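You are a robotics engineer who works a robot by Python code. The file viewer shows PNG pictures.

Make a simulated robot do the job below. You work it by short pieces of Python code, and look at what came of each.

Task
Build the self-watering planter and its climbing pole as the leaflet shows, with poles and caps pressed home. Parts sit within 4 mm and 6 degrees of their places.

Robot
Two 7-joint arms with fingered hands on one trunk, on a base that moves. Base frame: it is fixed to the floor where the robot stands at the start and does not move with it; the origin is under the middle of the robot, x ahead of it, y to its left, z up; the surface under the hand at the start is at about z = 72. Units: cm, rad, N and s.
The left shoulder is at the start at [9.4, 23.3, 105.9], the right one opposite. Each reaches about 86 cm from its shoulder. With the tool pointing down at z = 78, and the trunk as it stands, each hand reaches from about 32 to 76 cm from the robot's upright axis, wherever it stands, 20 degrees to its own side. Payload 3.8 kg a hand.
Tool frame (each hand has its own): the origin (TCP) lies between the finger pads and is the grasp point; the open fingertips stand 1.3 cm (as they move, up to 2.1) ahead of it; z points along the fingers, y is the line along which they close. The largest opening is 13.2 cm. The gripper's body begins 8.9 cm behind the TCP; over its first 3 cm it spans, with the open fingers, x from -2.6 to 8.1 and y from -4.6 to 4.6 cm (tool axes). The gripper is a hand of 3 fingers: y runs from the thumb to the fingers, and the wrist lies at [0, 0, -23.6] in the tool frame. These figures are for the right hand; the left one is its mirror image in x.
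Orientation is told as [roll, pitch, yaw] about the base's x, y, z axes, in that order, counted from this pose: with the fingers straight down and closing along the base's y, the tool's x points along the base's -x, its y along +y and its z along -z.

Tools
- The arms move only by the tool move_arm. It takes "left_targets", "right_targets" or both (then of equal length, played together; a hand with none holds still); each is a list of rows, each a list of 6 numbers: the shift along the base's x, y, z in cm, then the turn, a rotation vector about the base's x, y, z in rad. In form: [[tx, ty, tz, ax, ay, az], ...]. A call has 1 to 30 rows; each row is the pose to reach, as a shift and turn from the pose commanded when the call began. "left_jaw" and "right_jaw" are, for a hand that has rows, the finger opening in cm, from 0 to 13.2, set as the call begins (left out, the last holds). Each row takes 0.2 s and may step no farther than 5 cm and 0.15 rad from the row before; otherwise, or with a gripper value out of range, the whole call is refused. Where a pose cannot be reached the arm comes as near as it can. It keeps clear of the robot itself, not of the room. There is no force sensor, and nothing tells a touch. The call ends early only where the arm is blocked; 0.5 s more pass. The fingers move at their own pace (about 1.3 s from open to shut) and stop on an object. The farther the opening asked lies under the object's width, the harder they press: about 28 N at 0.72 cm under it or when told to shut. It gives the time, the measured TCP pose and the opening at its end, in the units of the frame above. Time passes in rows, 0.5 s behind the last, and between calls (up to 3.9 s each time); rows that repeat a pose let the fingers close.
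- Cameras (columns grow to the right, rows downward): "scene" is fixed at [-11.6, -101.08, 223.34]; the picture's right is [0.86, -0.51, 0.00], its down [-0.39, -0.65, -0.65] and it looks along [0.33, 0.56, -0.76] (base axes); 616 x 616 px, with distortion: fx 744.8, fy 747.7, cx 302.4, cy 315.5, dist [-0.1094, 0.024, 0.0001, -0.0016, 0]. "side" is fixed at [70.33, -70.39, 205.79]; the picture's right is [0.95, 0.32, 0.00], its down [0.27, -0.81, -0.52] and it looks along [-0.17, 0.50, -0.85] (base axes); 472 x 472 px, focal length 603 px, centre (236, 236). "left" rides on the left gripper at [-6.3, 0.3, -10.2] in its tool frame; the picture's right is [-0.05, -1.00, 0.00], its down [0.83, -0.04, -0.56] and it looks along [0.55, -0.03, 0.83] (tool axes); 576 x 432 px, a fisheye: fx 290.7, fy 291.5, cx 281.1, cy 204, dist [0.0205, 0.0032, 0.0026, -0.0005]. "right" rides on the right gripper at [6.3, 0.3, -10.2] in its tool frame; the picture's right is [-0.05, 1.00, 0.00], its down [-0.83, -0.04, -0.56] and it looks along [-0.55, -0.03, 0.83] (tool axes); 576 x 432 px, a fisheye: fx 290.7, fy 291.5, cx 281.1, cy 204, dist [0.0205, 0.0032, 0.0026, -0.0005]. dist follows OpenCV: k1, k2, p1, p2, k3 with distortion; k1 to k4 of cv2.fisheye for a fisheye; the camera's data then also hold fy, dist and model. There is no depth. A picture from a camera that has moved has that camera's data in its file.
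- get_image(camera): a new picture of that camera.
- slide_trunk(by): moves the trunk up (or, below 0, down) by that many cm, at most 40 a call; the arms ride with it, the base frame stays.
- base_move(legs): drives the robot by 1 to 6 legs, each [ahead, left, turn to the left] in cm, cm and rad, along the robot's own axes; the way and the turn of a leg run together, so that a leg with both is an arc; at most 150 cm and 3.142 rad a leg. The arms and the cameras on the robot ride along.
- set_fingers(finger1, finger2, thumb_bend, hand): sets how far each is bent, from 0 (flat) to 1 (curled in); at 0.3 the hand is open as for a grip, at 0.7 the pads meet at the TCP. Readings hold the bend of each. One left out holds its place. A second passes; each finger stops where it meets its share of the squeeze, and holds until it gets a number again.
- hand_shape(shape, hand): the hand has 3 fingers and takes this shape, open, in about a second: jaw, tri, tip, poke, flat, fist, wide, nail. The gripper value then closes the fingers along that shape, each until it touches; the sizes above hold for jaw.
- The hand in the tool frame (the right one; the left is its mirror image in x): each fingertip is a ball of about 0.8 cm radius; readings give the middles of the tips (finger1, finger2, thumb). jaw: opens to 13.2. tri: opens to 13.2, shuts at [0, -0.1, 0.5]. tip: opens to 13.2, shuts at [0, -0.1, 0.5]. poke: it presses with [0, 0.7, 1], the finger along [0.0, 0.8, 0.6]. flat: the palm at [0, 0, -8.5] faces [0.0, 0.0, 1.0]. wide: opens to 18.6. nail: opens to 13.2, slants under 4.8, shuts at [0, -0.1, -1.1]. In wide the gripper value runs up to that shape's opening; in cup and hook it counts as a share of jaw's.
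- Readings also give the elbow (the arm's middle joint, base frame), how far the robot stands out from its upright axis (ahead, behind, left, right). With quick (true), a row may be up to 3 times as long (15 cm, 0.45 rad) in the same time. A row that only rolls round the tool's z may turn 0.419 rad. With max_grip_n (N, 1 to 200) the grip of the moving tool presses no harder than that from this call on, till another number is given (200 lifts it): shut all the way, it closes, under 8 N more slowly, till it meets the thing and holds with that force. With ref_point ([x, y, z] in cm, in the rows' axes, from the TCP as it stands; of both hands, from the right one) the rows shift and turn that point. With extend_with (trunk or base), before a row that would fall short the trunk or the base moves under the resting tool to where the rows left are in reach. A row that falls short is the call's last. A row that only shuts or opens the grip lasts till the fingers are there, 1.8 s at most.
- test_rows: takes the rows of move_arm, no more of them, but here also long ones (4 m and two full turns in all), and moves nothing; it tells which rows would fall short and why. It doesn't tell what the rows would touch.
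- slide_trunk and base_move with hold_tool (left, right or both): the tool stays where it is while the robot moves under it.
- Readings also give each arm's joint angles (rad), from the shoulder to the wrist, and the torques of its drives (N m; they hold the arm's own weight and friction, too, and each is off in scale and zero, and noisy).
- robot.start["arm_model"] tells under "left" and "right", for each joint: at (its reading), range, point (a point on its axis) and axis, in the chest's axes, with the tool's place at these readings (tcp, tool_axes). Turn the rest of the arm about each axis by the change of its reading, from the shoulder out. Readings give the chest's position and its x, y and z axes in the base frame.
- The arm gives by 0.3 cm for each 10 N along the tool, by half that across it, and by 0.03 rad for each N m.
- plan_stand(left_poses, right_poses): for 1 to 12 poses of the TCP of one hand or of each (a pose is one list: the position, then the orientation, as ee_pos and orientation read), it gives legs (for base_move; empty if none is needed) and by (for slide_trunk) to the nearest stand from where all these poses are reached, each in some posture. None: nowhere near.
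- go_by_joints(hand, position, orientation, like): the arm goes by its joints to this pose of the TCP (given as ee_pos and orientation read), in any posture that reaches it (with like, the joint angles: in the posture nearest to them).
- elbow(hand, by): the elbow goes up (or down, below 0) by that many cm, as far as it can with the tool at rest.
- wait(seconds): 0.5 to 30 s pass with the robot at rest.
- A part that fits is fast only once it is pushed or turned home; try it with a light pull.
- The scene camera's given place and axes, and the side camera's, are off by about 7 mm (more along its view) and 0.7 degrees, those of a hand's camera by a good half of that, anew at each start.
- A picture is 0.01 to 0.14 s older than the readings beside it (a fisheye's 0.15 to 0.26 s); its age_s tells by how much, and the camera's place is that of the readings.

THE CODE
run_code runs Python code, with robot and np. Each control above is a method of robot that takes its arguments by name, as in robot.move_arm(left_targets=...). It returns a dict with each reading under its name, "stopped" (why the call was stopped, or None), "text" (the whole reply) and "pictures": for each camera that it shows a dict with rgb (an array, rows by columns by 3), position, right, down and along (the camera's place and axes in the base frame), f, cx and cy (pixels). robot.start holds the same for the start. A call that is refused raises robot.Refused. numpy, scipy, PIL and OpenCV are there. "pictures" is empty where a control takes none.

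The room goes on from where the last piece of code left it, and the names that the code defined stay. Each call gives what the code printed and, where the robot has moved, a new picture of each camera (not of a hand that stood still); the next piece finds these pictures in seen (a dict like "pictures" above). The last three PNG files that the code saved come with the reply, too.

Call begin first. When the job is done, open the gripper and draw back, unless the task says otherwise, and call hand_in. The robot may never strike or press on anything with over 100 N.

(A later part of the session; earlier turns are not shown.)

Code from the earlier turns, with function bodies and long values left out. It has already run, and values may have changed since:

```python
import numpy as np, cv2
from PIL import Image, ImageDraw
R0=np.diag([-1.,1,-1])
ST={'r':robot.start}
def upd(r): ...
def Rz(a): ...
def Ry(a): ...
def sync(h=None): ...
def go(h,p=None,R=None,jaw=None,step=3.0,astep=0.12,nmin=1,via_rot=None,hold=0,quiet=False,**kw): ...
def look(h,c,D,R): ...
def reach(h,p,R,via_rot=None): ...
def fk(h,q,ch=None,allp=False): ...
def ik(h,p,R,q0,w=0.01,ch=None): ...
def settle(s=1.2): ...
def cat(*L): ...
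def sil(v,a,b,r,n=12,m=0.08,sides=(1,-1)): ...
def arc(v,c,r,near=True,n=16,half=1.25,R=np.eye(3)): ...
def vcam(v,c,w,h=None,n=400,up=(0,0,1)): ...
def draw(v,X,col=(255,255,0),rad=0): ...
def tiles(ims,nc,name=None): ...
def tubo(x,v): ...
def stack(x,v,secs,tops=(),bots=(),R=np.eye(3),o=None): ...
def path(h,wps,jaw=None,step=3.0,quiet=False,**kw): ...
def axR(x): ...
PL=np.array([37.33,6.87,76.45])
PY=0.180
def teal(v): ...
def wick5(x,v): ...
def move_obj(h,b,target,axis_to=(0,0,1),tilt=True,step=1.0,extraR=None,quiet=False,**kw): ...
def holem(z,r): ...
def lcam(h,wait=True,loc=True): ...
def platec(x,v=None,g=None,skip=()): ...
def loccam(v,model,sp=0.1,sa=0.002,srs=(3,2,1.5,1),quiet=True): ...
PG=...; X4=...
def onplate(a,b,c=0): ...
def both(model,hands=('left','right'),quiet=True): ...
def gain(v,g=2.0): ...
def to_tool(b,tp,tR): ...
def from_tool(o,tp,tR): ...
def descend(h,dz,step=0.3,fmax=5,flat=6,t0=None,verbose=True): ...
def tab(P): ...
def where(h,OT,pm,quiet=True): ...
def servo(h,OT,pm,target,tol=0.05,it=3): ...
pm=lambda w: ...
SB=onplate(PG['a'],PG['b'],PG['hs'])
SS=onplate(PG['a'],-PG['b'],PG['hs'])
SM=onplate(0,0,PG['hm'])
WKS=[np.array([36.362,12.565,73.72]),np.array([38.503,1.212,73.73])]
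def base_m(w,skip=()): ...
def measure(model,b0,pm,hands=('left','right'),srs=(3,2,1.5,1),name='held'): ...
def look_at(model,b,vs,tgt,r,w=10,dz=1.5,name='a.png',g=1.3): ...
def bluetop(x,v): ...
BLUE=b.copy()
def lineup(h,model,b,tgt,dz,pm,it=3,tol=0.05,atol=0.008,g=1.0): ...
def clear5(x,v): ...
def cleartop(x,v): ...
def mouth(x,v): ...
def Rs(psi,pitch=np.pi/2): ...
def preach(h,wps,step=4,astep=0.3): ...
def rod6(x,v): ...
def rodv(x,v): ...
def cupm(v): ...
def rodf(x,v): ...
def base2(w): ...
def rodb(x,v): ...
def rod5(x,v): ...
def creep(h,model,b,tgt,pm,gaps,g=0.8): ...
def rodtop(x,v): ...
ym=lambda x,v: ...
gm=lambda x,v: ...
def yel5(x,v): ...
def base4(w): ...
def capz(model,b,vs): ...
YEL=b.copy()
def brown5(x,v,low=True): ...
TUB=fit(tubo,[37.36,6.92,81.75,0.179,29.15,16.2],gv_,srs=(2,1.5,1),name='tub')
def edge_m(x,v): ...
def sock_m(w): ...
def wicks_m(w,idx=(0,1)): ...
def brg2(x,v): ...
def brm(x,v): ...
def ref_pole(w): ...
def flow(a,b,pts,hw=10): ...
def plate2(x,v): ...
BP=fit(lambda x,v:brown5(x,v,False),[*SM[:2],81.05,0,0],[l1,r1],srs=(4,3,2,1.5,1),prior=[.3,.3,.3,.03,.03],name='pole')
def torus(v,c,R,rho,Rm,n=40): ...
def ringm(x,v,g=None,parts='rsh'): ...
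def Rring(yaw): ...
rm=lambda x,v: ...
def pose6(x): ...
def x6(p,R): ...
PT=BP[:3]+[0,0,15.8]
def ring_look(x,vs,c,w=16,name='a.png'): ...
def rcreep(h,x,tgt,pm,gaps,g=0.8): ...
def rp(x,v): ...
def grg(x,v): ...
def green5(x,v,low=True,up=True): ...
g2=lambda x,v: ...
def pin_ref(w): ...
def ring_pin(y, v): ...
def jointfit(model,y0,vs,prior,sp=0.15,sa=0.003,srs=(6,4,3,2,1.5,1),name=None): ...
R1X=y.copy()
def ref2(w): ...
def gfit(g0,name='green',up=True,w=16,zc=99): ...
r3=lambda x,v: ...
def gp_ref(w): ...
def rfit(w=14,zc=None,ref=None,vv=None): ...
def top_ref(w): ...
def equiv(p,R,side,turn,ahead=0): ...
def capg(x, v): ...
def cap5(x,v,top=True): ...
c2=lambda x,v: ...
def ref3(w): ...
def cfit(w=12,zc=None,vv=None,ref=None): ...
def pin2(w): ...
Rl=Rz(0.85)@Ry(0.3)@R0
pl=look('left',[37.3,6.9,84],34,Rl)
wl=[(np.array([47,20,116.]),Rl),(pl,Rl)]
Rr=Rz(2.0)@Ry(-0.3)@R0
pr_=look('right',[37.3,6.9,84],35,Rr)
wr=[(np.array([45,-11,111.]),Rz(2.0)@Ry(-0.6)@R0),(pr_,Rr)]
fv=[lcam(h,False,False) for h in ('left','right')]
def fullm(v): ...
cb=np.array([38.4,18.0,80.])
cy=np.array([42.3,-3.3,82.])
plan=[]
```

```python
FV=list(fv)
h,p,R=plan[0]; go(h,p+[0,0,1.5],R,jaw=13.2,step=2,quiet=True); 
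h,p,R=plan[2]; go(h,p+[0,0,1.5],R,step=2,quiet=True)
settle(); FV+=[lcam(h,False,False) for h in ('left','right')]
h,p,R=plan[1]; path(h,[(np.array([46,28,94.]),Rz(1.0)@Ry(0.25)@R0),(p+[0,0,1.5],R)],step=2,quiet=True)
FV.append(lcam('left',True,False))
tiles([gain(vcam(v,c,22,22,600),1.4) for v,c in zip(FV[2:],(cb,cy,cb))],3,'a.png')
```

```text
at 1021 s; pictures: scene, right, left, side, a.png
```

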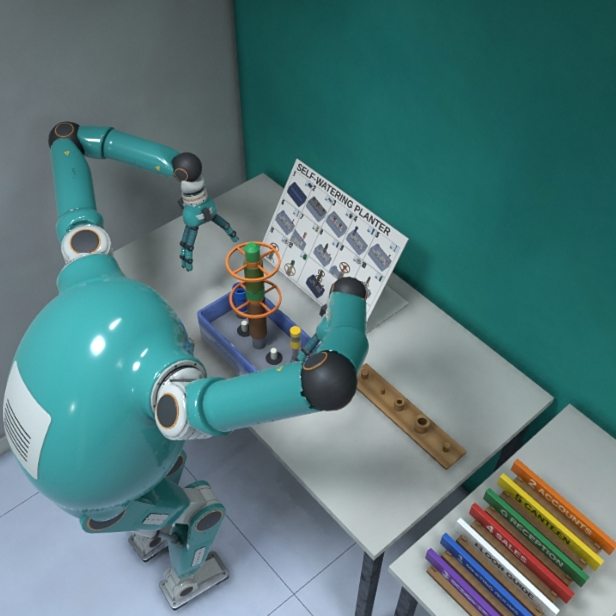

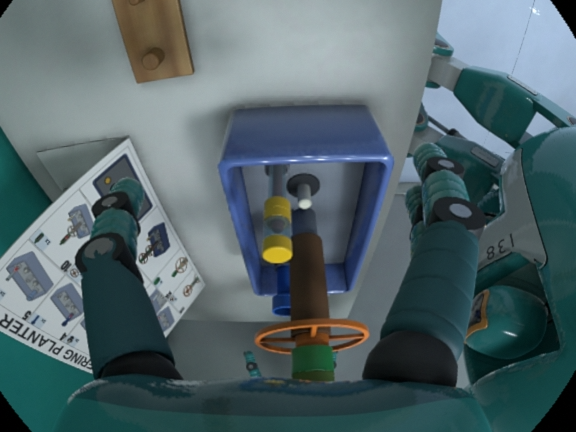

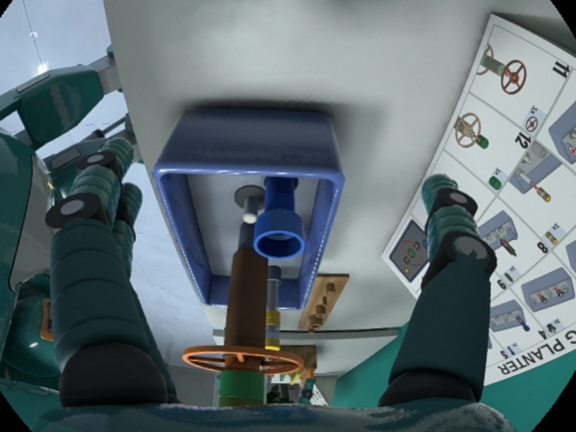

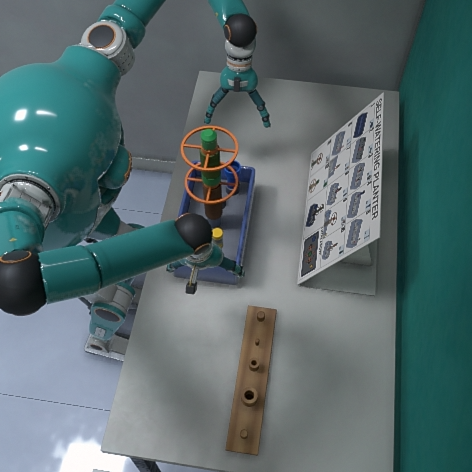

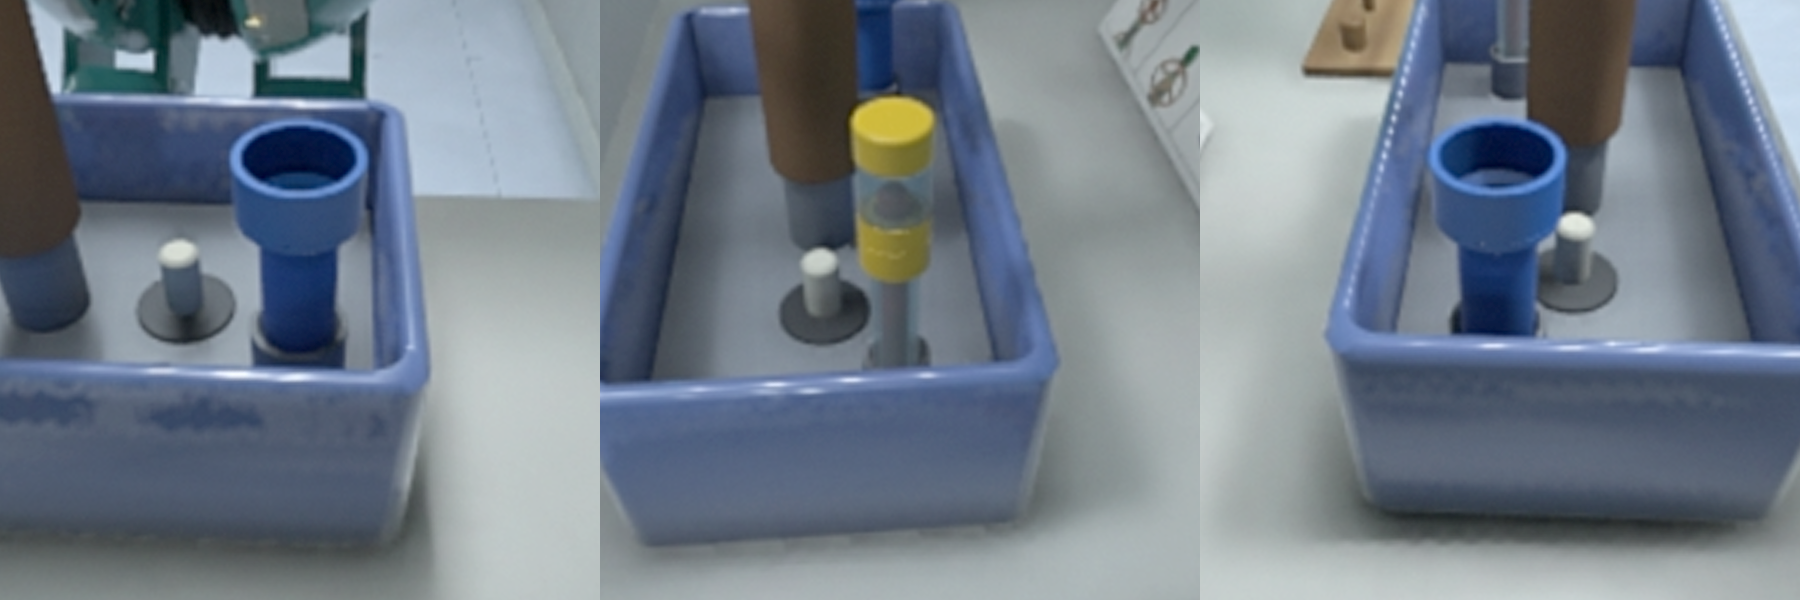

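```python
def vis(XT,v,keep):
    X,T=XT[0],XT[1]; return (X[keep(X)],T[keep(X)])
def allm(y,v):
    near_blue=v['position'][1]>15
    L=[tubo(TUB,v),plate2(np.r_[y[0],y[1],X4[2],y[2]],v),brown5(np.r_[y[3],y[4],BP[2],y[5],y[6]],v,False)[:2] if 0 else stack(np.r_[y[3],y[4],BP[2]],v,[(0.2,9,2.16)],[],[(0,2.14)],R=axR(np.r_[0,0,0,y[5],y[6]]),o=np.r_[y[3],y[4],BP[2]])]
    if near_blue: L.append(bluetop(y[7:12],v))
    if not near_blue or v is FV[0] or abs(v['position'][0]-FV[0]['position'][0])<1 or abs(v['position'][0]-FV[2]['position'][0])<1: L.append(cat(yel5(y[12:17],v),stack(y[12:17],v,[(-4.2,-0.8,0.85)],[],[],R=axR(y[12:17]),o=np.array(y[12:15]))))
    return cat(*L)
y0=np.r_[37.35,6.7,0.18, BP[0],BP[1],0,0, 38.42,17.9,73.3,0,0, YEL[:3],0,0]
pr=np.r_[.3,.3,.02, .3,.3,.02,.02, .4,.4,.3,.05,.05, .3,.3,.3,.05,.05]
y,W,cs=jointfit(allm,y0,FV,pr,srs=(6,4,3,2,1.5,1),name='all')
Tt=lambda p:(Rz(-0.179)@np.r_[np.array(p[:2])-TUB[:2],0])[:2]
print('plate',Tt(y[:2]),'yaw deg',(y[2]-TUB[3])*57.3,' pole',Tt(y[3:5]),y[5:7]*57.3)
for nm,q,zs in (('blue',y[7:12],(0,5.7,6.5,12.95)),('gauge',y[12:17],(-10.8,-5.05,0,5.5))):
    print(nm,'z',q[2],'tilt',q[3:]*57.3,[np.round(Tt(q[:3]+axR(q)@np.array([0,0,z])),2).tolist() for z in zs])
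print('nominal',PG['a'],PG['b'])
tiles([draw(gain(vcam(v,np.array([37.3,6.9,81]),36,36,600),1.3),allm(y,v)[0]) for v in W],3,'a.png')
```

```text
all [37.38, 6.75, 0.178, 37.363, 6.781, 0.003, -0.001, 38.674, 18.002, 73.313, 0.003, -0.029, 42.222, -3.457, 84.214, -0.018, -0.005] cam [[-0.01, 0.11, -0.01], [-0.05, -0.11, -0.11], [-0.02, 0.18, -0.05], [-0.19, -0.01, -0.1], [-0.04, 0.15, -0.07]]
plate [ 0.02 -0.17] yaw deg -0.06161200476940221  pole [ 0.01 -0.13] [ 0.16 -0.04]
blue z 73.31277251271109 tilt [ 0.19 -1.66] [[3.29, 10.67], [3.13, 10.68], [3.1, 10.69], [2.92, 10.7]]
gauge z 84.21362592034257 tilt [-1.02 -0.29] [[2.98, -11.27], [2.97, -11.17], [2.96, -11.07], [2.95, -10.97]]
nominal 2.9935604702620036 10.773966792050832
at 1021 s; pictures: a.png
```

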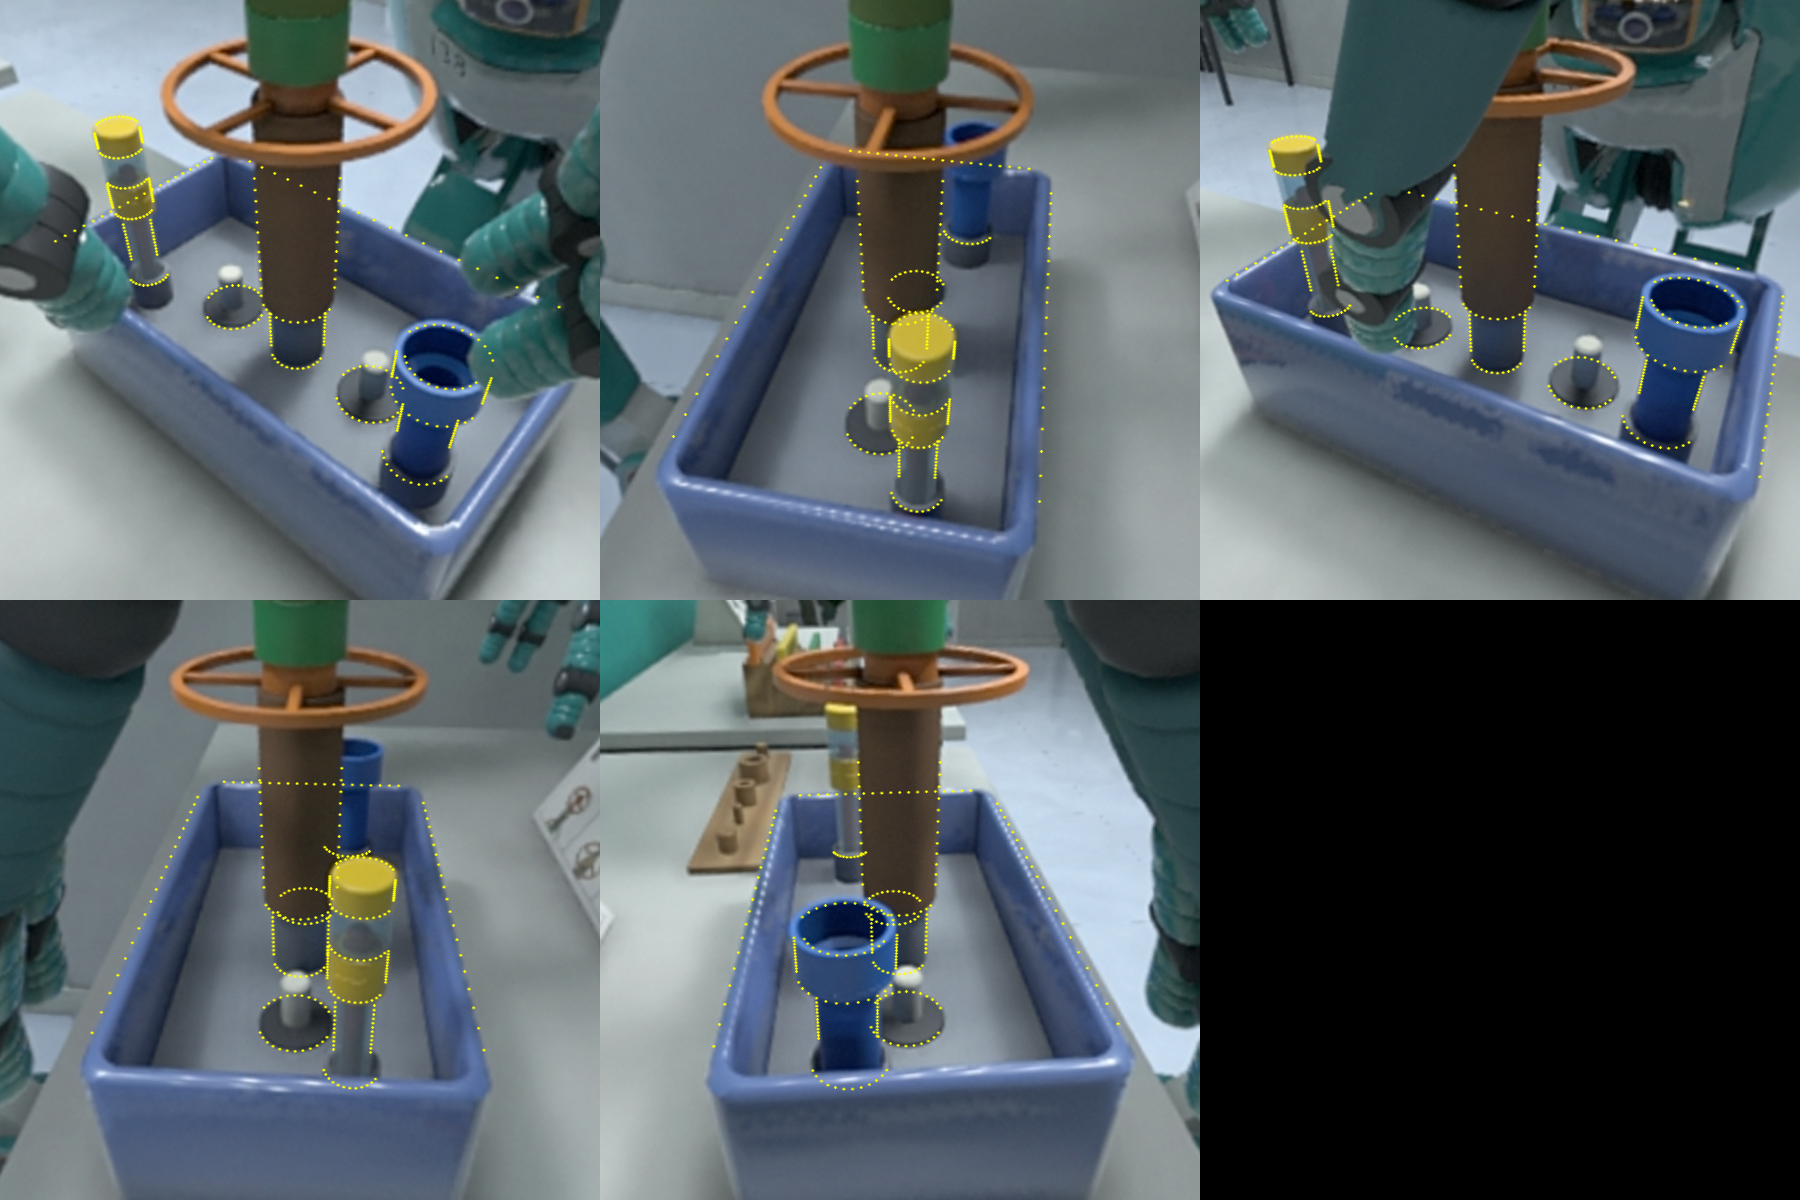

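```python
Rf=Rz(2.3)@R0
wps=[(np.array([45,-22,100.]),Rz(1.9)@Ry(-0.2)@R0),(np.array([44,-42,103.]),Rf)]
if preach('right',wps): path('right',wps,jaw=7.0)
print(ST['r']['right_joint angles'],ST['r']['right_elbow'])
s=ik('right',np.array([48,-38,103.]),Rf,np.array([2.0,1.0,-1.2,1.3,-1.0,1.7,0.5])); print(s)
qa=np.array(ST['r']['right_joint angles']); qb=s[0]
for u in np.linspace(0,1,7):
    o=fk('right',qa+(qb-qa)*u,allp=True); print(np.round(o[0],1),np.round(o[2][3],1))
```

```text
right at [ 44.07 -42.22 103.08] err [ 0.07 -0.22  0.08] aerr [ 0.5  0.1 -0.1] gap 7.01 t 1024.1
[0.122, 1.796, 0.805, 1.738, -1.272, 1.969, -0.22] [18.82, -52.76, 114.34]
(array([ 1.99,  1.86, -1.17,  1.78, -1.23,  1.83, -0.16]), np.float64(7.086177930865222e-06))
[ 43.9 -42.2 103.2] [ 18.8 -53.  114.5]
[ 45.1 -40.9 102.6] [ 20.2 -52.6 114.5]
[ 46.1 -39.8 102.3] [ 21.3 -52.1 114.9]
[ 47.  -39.  102.3] [ 22.1 -51.7 115.6]
[ 47.6 -38.5 102.5] [ 22.5 -51.3 116.4]
[ 47.9 -38.2 102.8] [ 22.6 -51.  117.3]
[ 48. -38. 103.] [ 22.4 -50.9 118. ]
at 1024 s; pictures: scene, right, side
```

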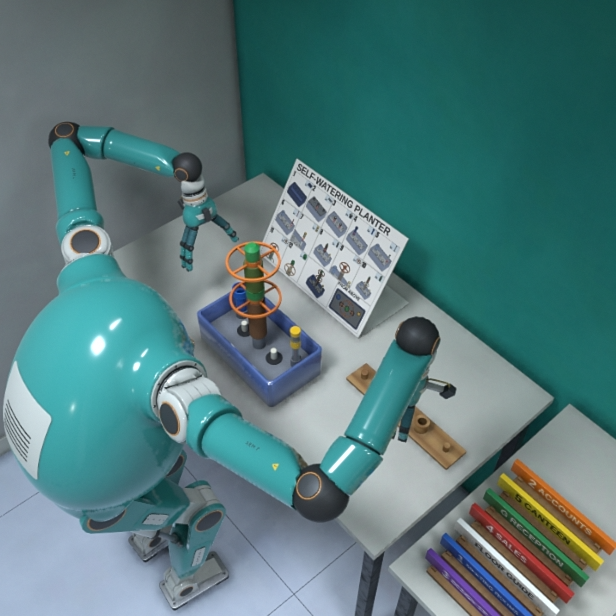

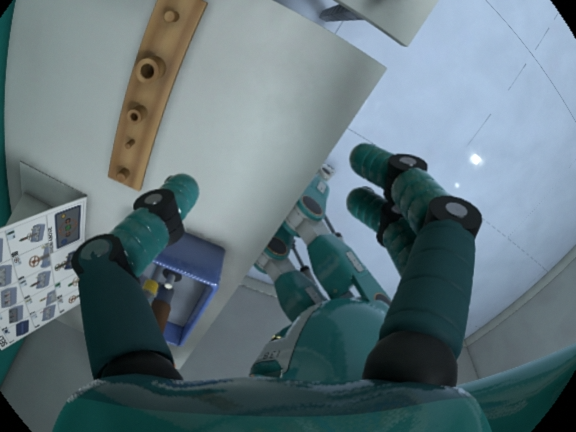

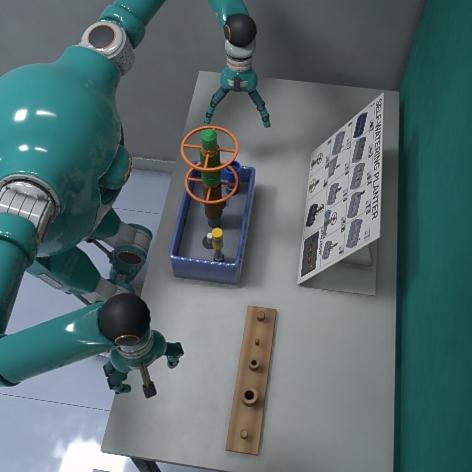

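```python
pq=np.array([52,-33,103.]); s=ik('right',pq,Rf,np.array([2.0,1.3,-1.2,1.5,-1.2,1.8,0.0])); print(s)
upd(robot.go_by_joints(hand='right',position=pq.tolist(),orientation=[0,0,2.3],like=[float(a) for a in s[0]])); sync('right')
print(ST['r']['stopped'],ST['r']['right_ee_pos'],ST['r']['right_joint angles'])
Rv=Rz(3.32)@Ry(-0.15)@R0; pv=look('right',cy,27,Rv)
wps=[(np.array([54,-15,100.]),Rz(2.9)@R0),(pv+[0,0,2],Rv)]
print(pv,preach('right',wps), 'cam',pv+[0,0,2]+Rv@np.array([6.3,.3,-10.2]),tab(pv+[0,0,2]+Rv@np.array([8.1,.3,-10.2])))
```

```text
(array([ 2.02,  1.67, -1.16,  1.69, -1.27,  1.85, -0.06]), np.float64(2.642638798791752e-06))
None [51.92, -32.97, 102.98] [2.002, 1.676, -1.122, 1.688, -1.271, 1.864, -0.063]
[52.51 -1.98 92.8 ] True cam [ 60.19  -0.9  103.94] [ 60.85 -11.6  103.67]
at 1028 s; pictures: scene, right, side
```

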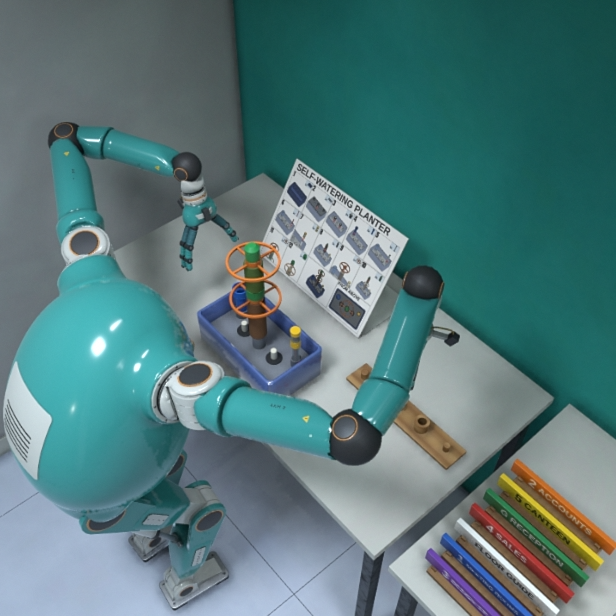

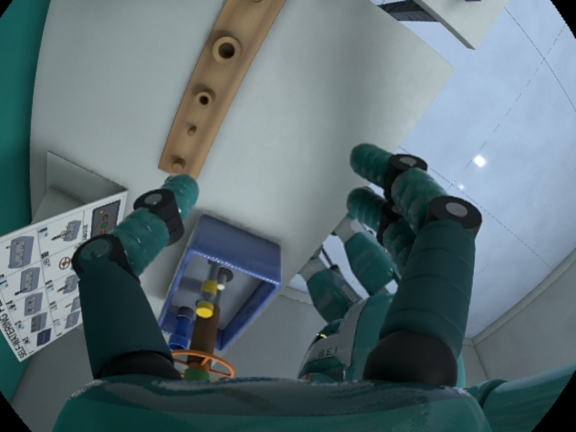

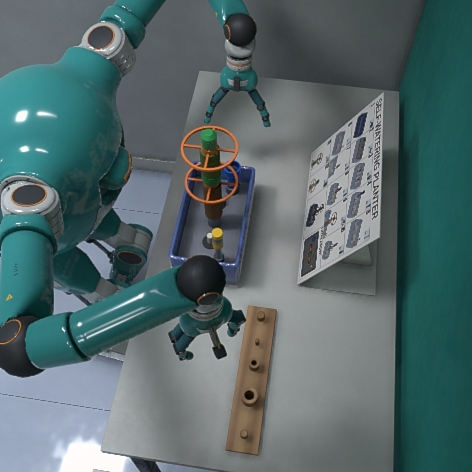

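```python
path('right',wps,jaw=13.2,step=2.5)
FV.append(lcam('right',True,False)); print(ST['r']['right_elbow'])
p2=pv+[0,0,4]+Rz(0.179)@np.array([0,10.8,0])
if reach('right',p2,Rv):
    go('right',p2,Rv,step=2); FV.append(lcam('right',True,False)); print(ST['r']['right_elbow'])
tiles([gain(vcam(FV[5],cy,22,22,700),1.4),gain(vcam(FV[-1],np.array([37.3,6.9,80]),36,36,700),1.4)],2,'a.png')
```

```text
right at [52.49 -2.11 94.79] err [-0.02 -0.13 -0.01] aerr [-0.3  0.2 -0.1] gap 13.12 t 1031.5
[43.08, -27.42, 113.57]
right at [50.6   8.58 96.74] err [ 0.02 -0.07 -0.06] aerr [-0.4  0.3 -0.1] gap 13.12 t 1034.3
[43.28, -17.98, 114.65]
at 1035 s; pictures: scene, right, side, a.png
```

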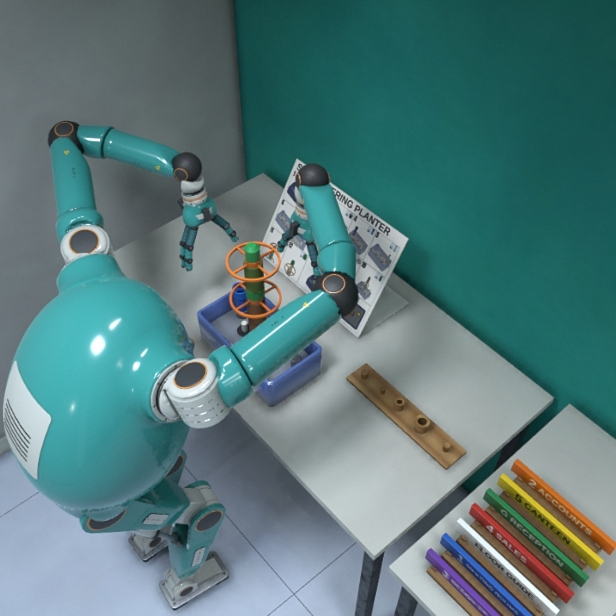

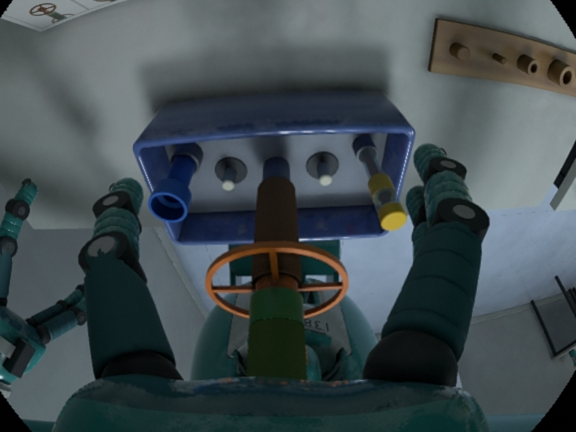

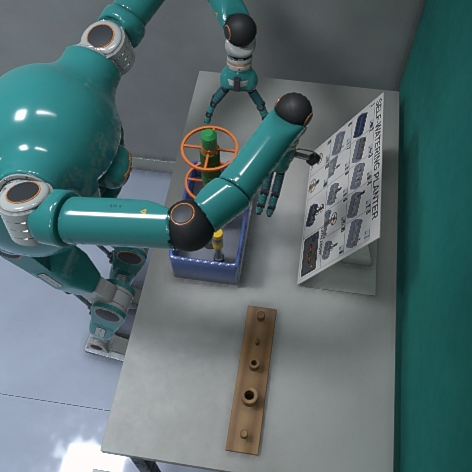

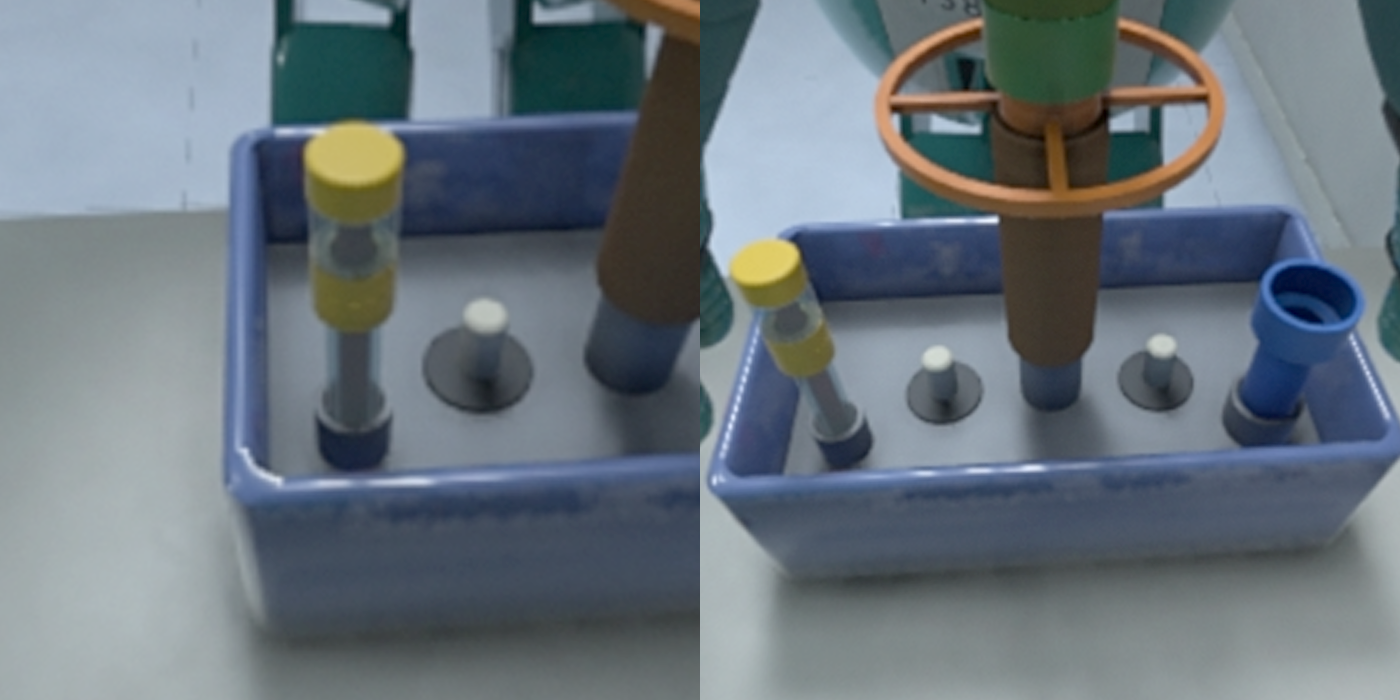

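```python
for i,v in enumerate(FV): v['idx']=i
def idx(v): return int(np.argmin([np.linalg.norm(v['position']-u['position']) for u in FV]))
def allm2(y,v):
    i=idx(v); o=np.r_[y[0],y[1],X4[2]]; R=Rz(y[2]); P=lambda a,b,c:o+R@np.array([a,b,c])
    L=[tubo(np.r_[TUB[:2],y[19],TUB[3],y[20],y[21]],v),sil(v,P(0,0,.2),P(0,0,3.4),PG['Rm'],8),stack(np.r_[y[3],y[4],BP[2]],v,[(0.2,9,2.16)],[],[(0,2.14)],R=axR(np.r_[0,0,0,y[5],y[6]]),o=np.r_[y[3],y[4],BP[2]])]
    L+=[c for s in (1,-1) for c in (arc(v,P(0,s*5.78,.33),2.03,False,8),arc(v,P(0,s*5.78,.03),2.03,True,8))]
    if i in (0,2,4,6): L.append(bluetop(y[7:12],v))
    if i in (0,1,2,6): L+=[sil(v,P(y[17],y[18],.3),P(y[17],y[18],2.3),PG['Rb'],6),arc(v,P(y[17],y[18],PG['hs']),PG['Rb'],True,10)]
    if i in (0,1,3,5,6): L.append(cat(yel5(y[12:17],v),stack(y[12:17],v,[(-4.2,-0.8,0.85)],[],[],R=axR(y[12:17]),o=np.array(y[12:15]))))
    if i in (0,1,5,6): L+=[sil(v,P(y[17],-y[18],.3),P(y[17],-y[18],2.3),PG['Rs'],6),arc(v,P(y[17],-y[18],PG['hs']),PG['Rs'],True,10)]
    return cat(*L)
y0=np.r_[37.37,6.75,0.179, 37.36,6.75,0,0, 38.42,17.9,73.3,0,0, 42.25,-3.35,84.15,0,0, 3.0,10.8, TUB[2],TUB[4],TUB[5]]
pr=np.r_[.3,.3,.02, .3,.3,.02,.02, .4,.4,.3,.05,.05, .3,.3,.3,.05,.05, .1,.1, .1,.2,.2]
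y,W,cs=jointfit(allm2,y0,FV,pr,srs=(6,4,3,2,1.5,1),name='all')
print('plate',Tt(y[:2]),'yaw deg',(y[2]-TUB[3])*57.3,' pole',Tt(y[3:5]),y[5:7]*57.3,'sockets',y[17:19],'tub',y[19:])
for nm,q,zs in (('blue',y[7:12],(0,5.7,6.5,12.95)),('gauge',y[12:17],(-10.8,-5.05,0,5.5))):
    print(nm,'z',q[2],'tilt',q[3:]*57.3,[np.round(Tt(q[:3]+axR(q)@np.array([0,0,z])),2).tolist() for z in zs])
tiles([draw(gain(vcam(W[i],c,w,w,600),1.3),allm2(y,W[i])[0]) for i,c,w in ((5,cy+[0,0,1],16),(3,cy+[0,0,1],16),(6,np.array([37.3,6.9,81]),36),(2,cb+[0,0,1],16),(4,cb+[0,0,1],16),(1,cy+[0,0,1],16))],3,'a.png')
```

```text
all [37.218, 6.746, 0.182, 37.188, 6.761, 0.001, 0.001, 38.449, 17.811, 73.287, -0.013, -0.024, 42.073, -3.377, 84.174, -0.01, -0.006, 2.947, 10.781, 81.314, 29.152, 16.066] cam [[-0.11, 0.09, 0.09], [0.05, -0.08, -0.05], [-0.02, 0.32, 0.19], [-0.08, 0.02, -0.0], [-0.13, 0.09, -0.15], [0.08, 0.03, 0.09], [0.15, 0.1, -0.12]]
plate [-0.14 -0.14] yaw deg 0.17625191503466284  pole [-0.17 -0.12] [0.05 0.06] sockets [ 2.95 10.78] tub [81.31 29.15 16.07]
blue z 73.28731952900392 tilt [-0.75 -1.37] [[3.04, 10.53], [2.92, 10.62], [2.9, 10.64], [2.76, 10.75]]
gauge z 84.17419514738167 tilt [-0.59 -0.32] [[2.87, -11.09], [2.85, -11.03], [2.83, -10.97], [2.81, -10.91]]
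at 1035 s; pictures: a.png
```

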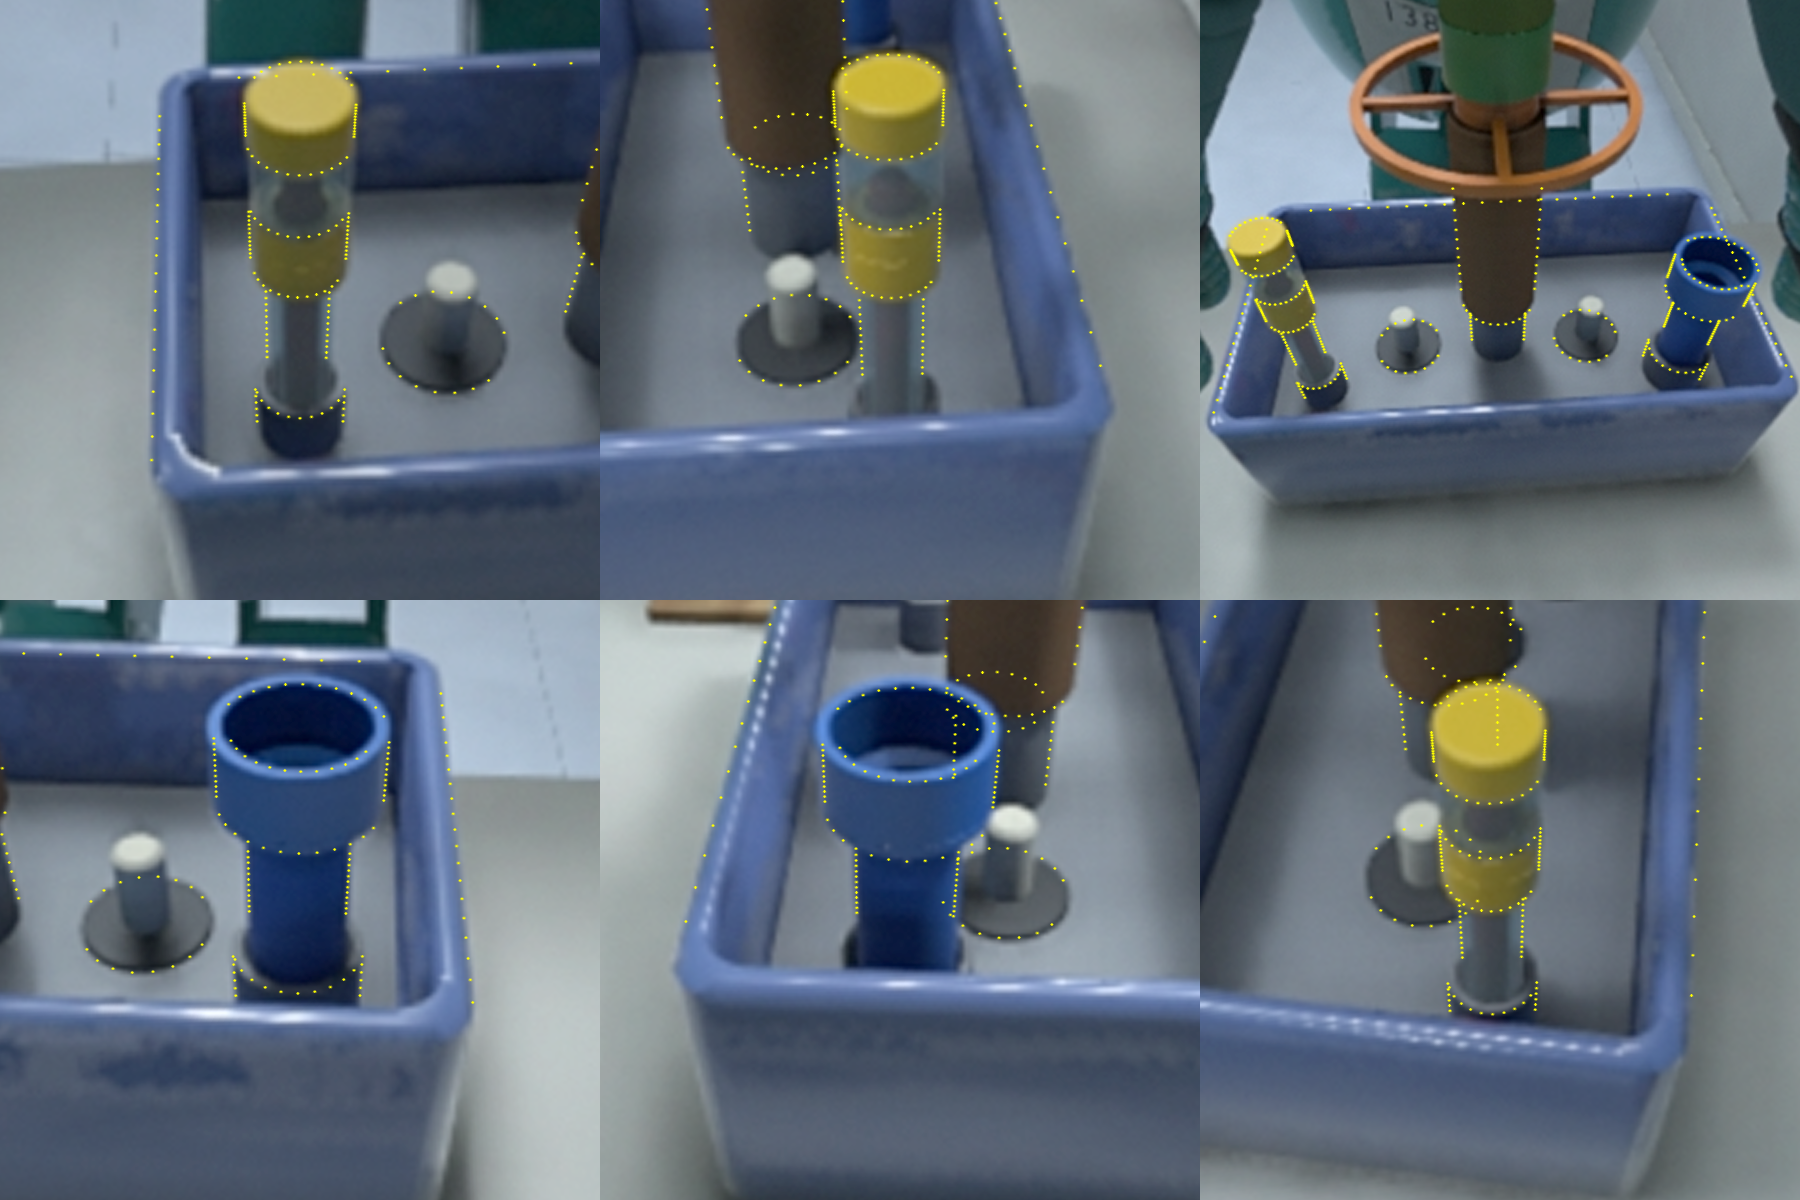

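```python
wr=[(pv+[1,-2,5],Rv),(np.array([54,-15,101.]),Rz(2.9)@R0),(np.array([52,-28,101.]),Rz(2.5)@R0)]
wl=[(np.array([40,36,96.]),Rz(1.5)@R0),(np.array([42,42,100.]),Rz(1.3)@R0)]
print(preach('right',wr),preach('left',wl))
path('right',wr,step=2.5); path('left',wl,step=2.5)
robot.wait(seconds=2)
ims=[]
for c in ('scene','side'):
    a0=robot.start['pictures'][c]['rgb']; a1=robot.get_image(camera=c)['pictures'][c]['rgb']
    d=np.clip(np.abs(cv2.GaussianBlur(a0,(3,3),0).astype(int)-cv2.GaussianBlur(a1,(3,3),0).astype(int))*3,0,255).astype(np.uint8)
    ims.append(np.hstack([cv2.resize(i,(616,616)) for i in (a0,a1,d)]))
Image.fromarray(np.vstack(ims)).save('a.png')
lv=lcam('left',False,False); rv=lcam('right',False,False)
tiles([gain(vcam(w,np.array([37.3,6.8,92]),46,46,800),1.3) for w in (lv,rv)],2,'b.png')
```

```text
True True
right at [ 52.13 -28.   101.13] err [ 0.13 -0.    0.13] aerr [0.  0.4 0.4] gap 13.12 t 1039.3
left at [ 42.05  42.04 100.03] err [0.05 0.04 0.03] aerr [ 0.1 -0.1  0.2] gap 13.23 t 1041.2
at 1043 s; pictures: scene, right, left, side, a.png, b.png
```

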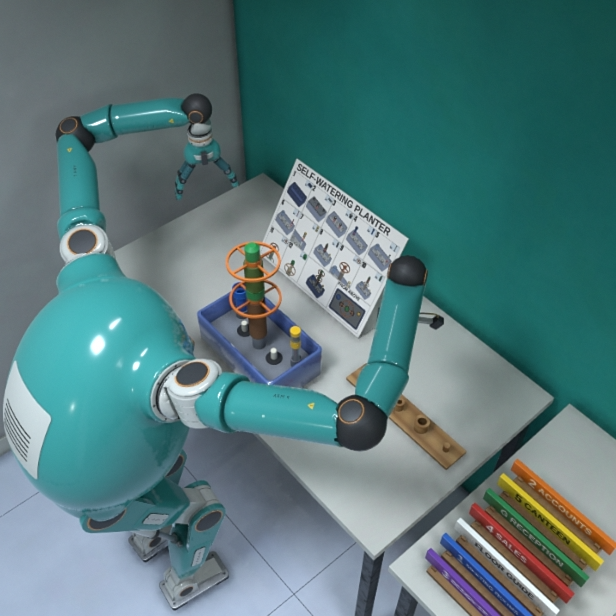

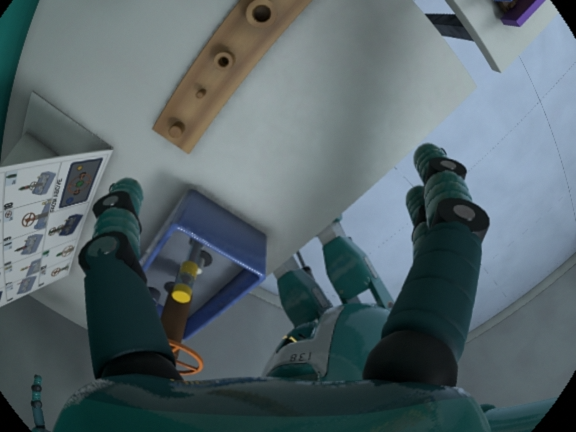

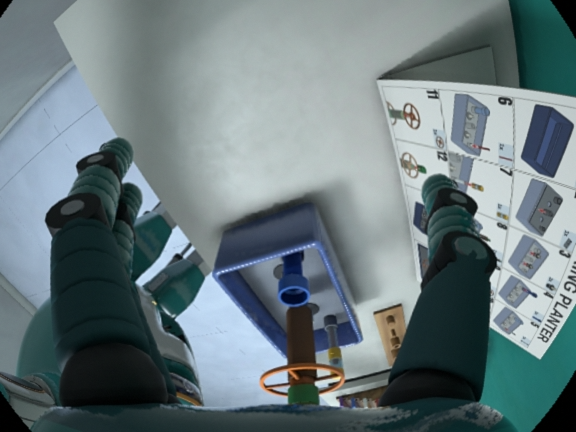

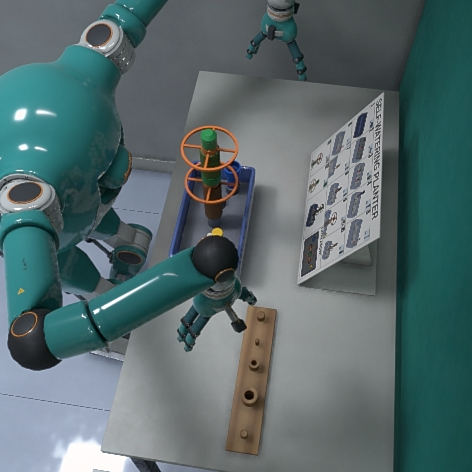

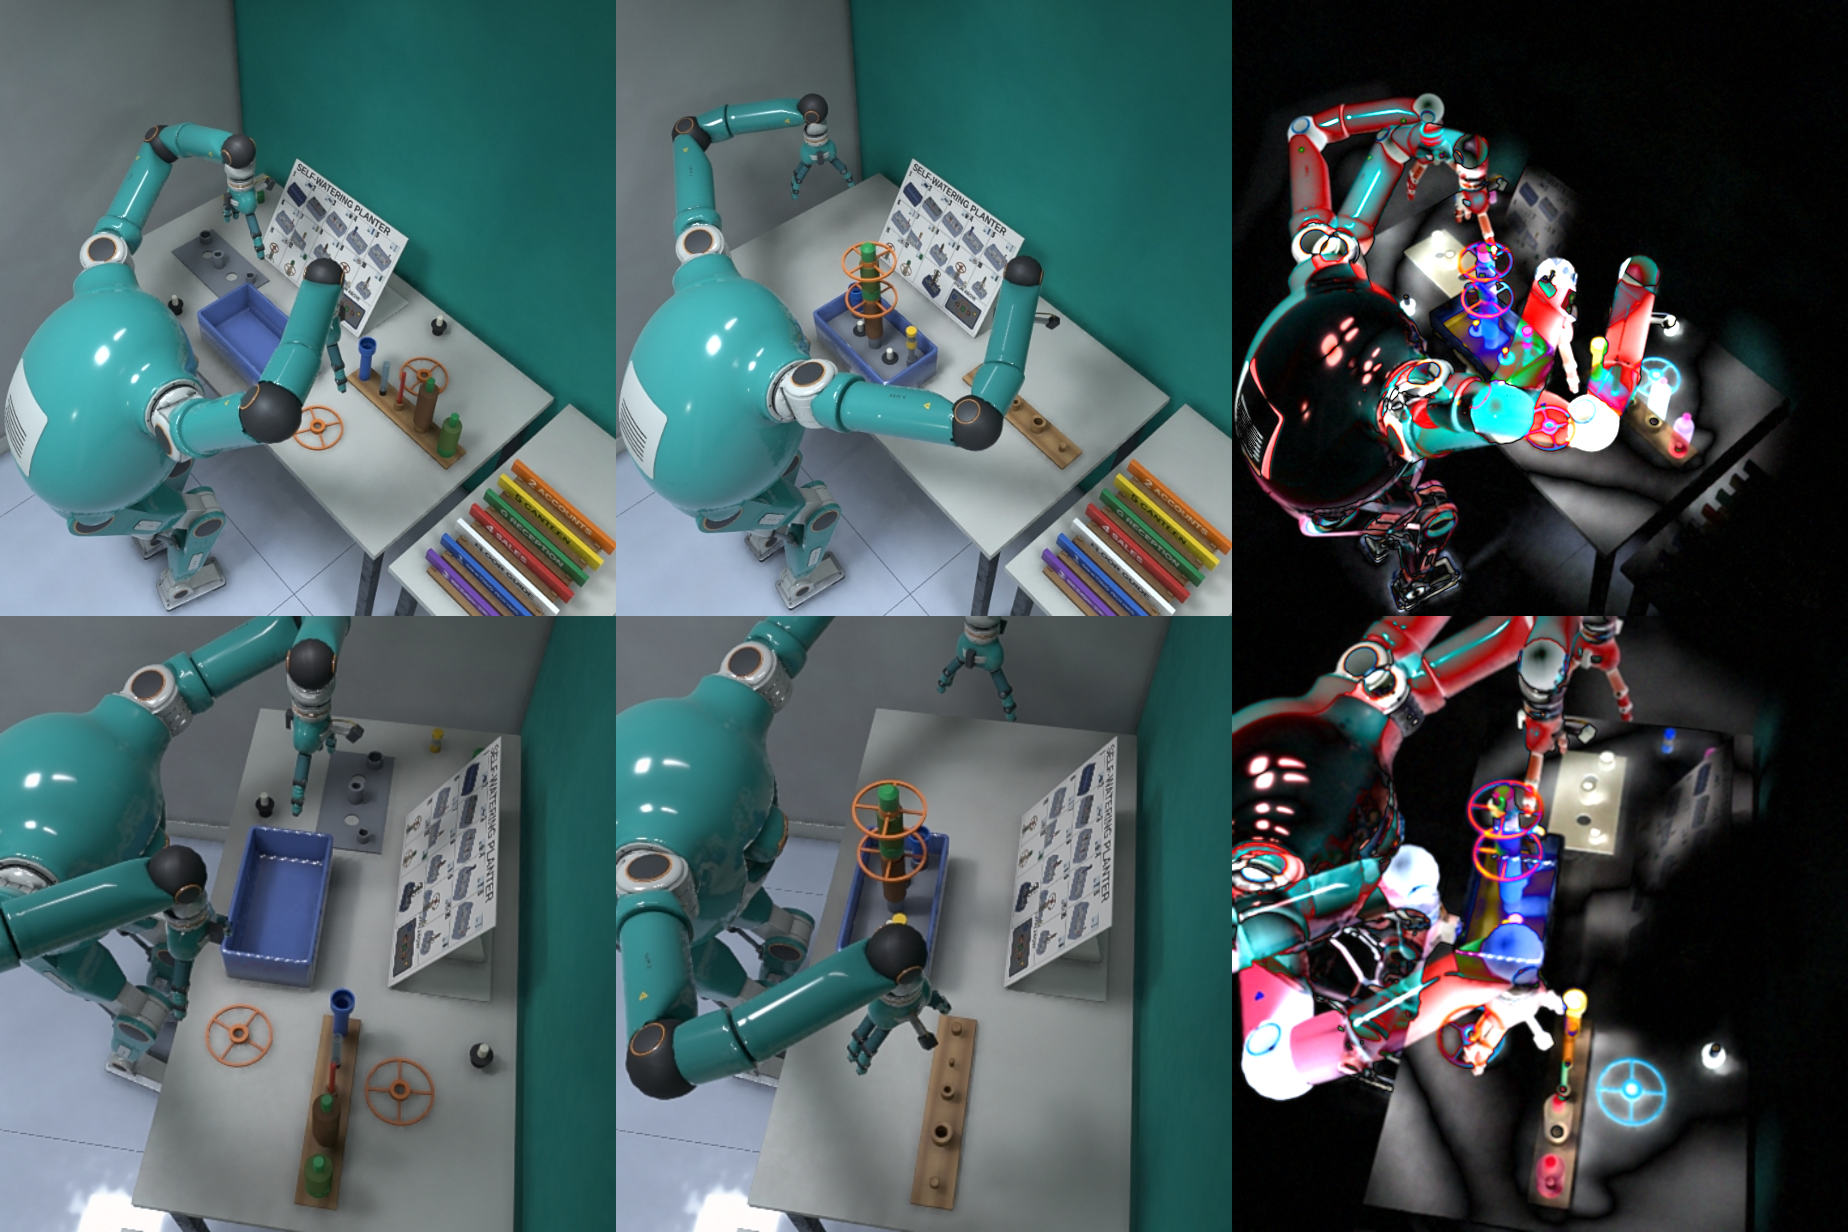

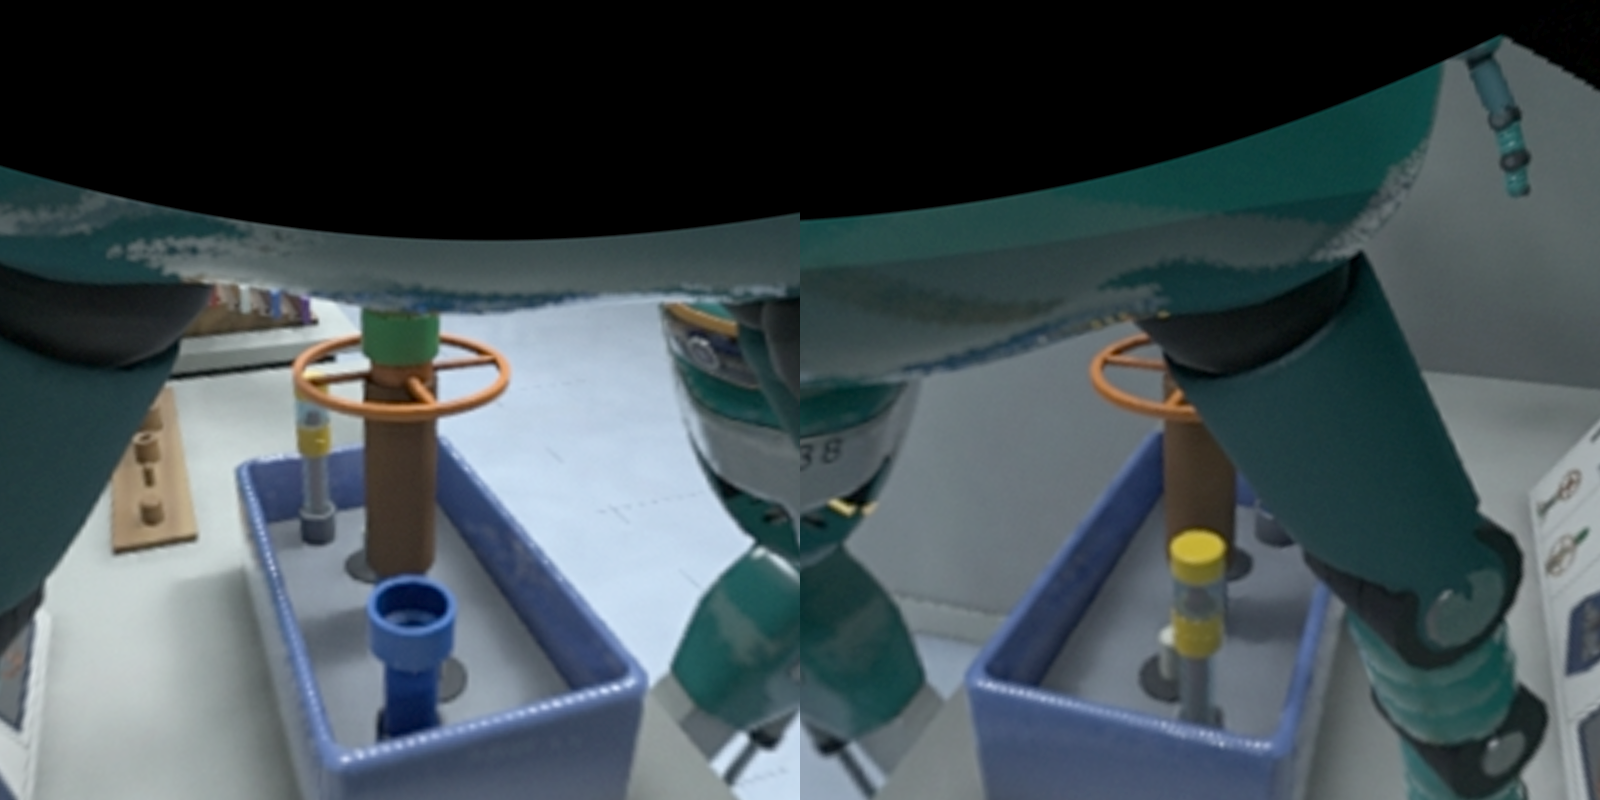

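Request:
hand_in()

```text
Handed in.
```

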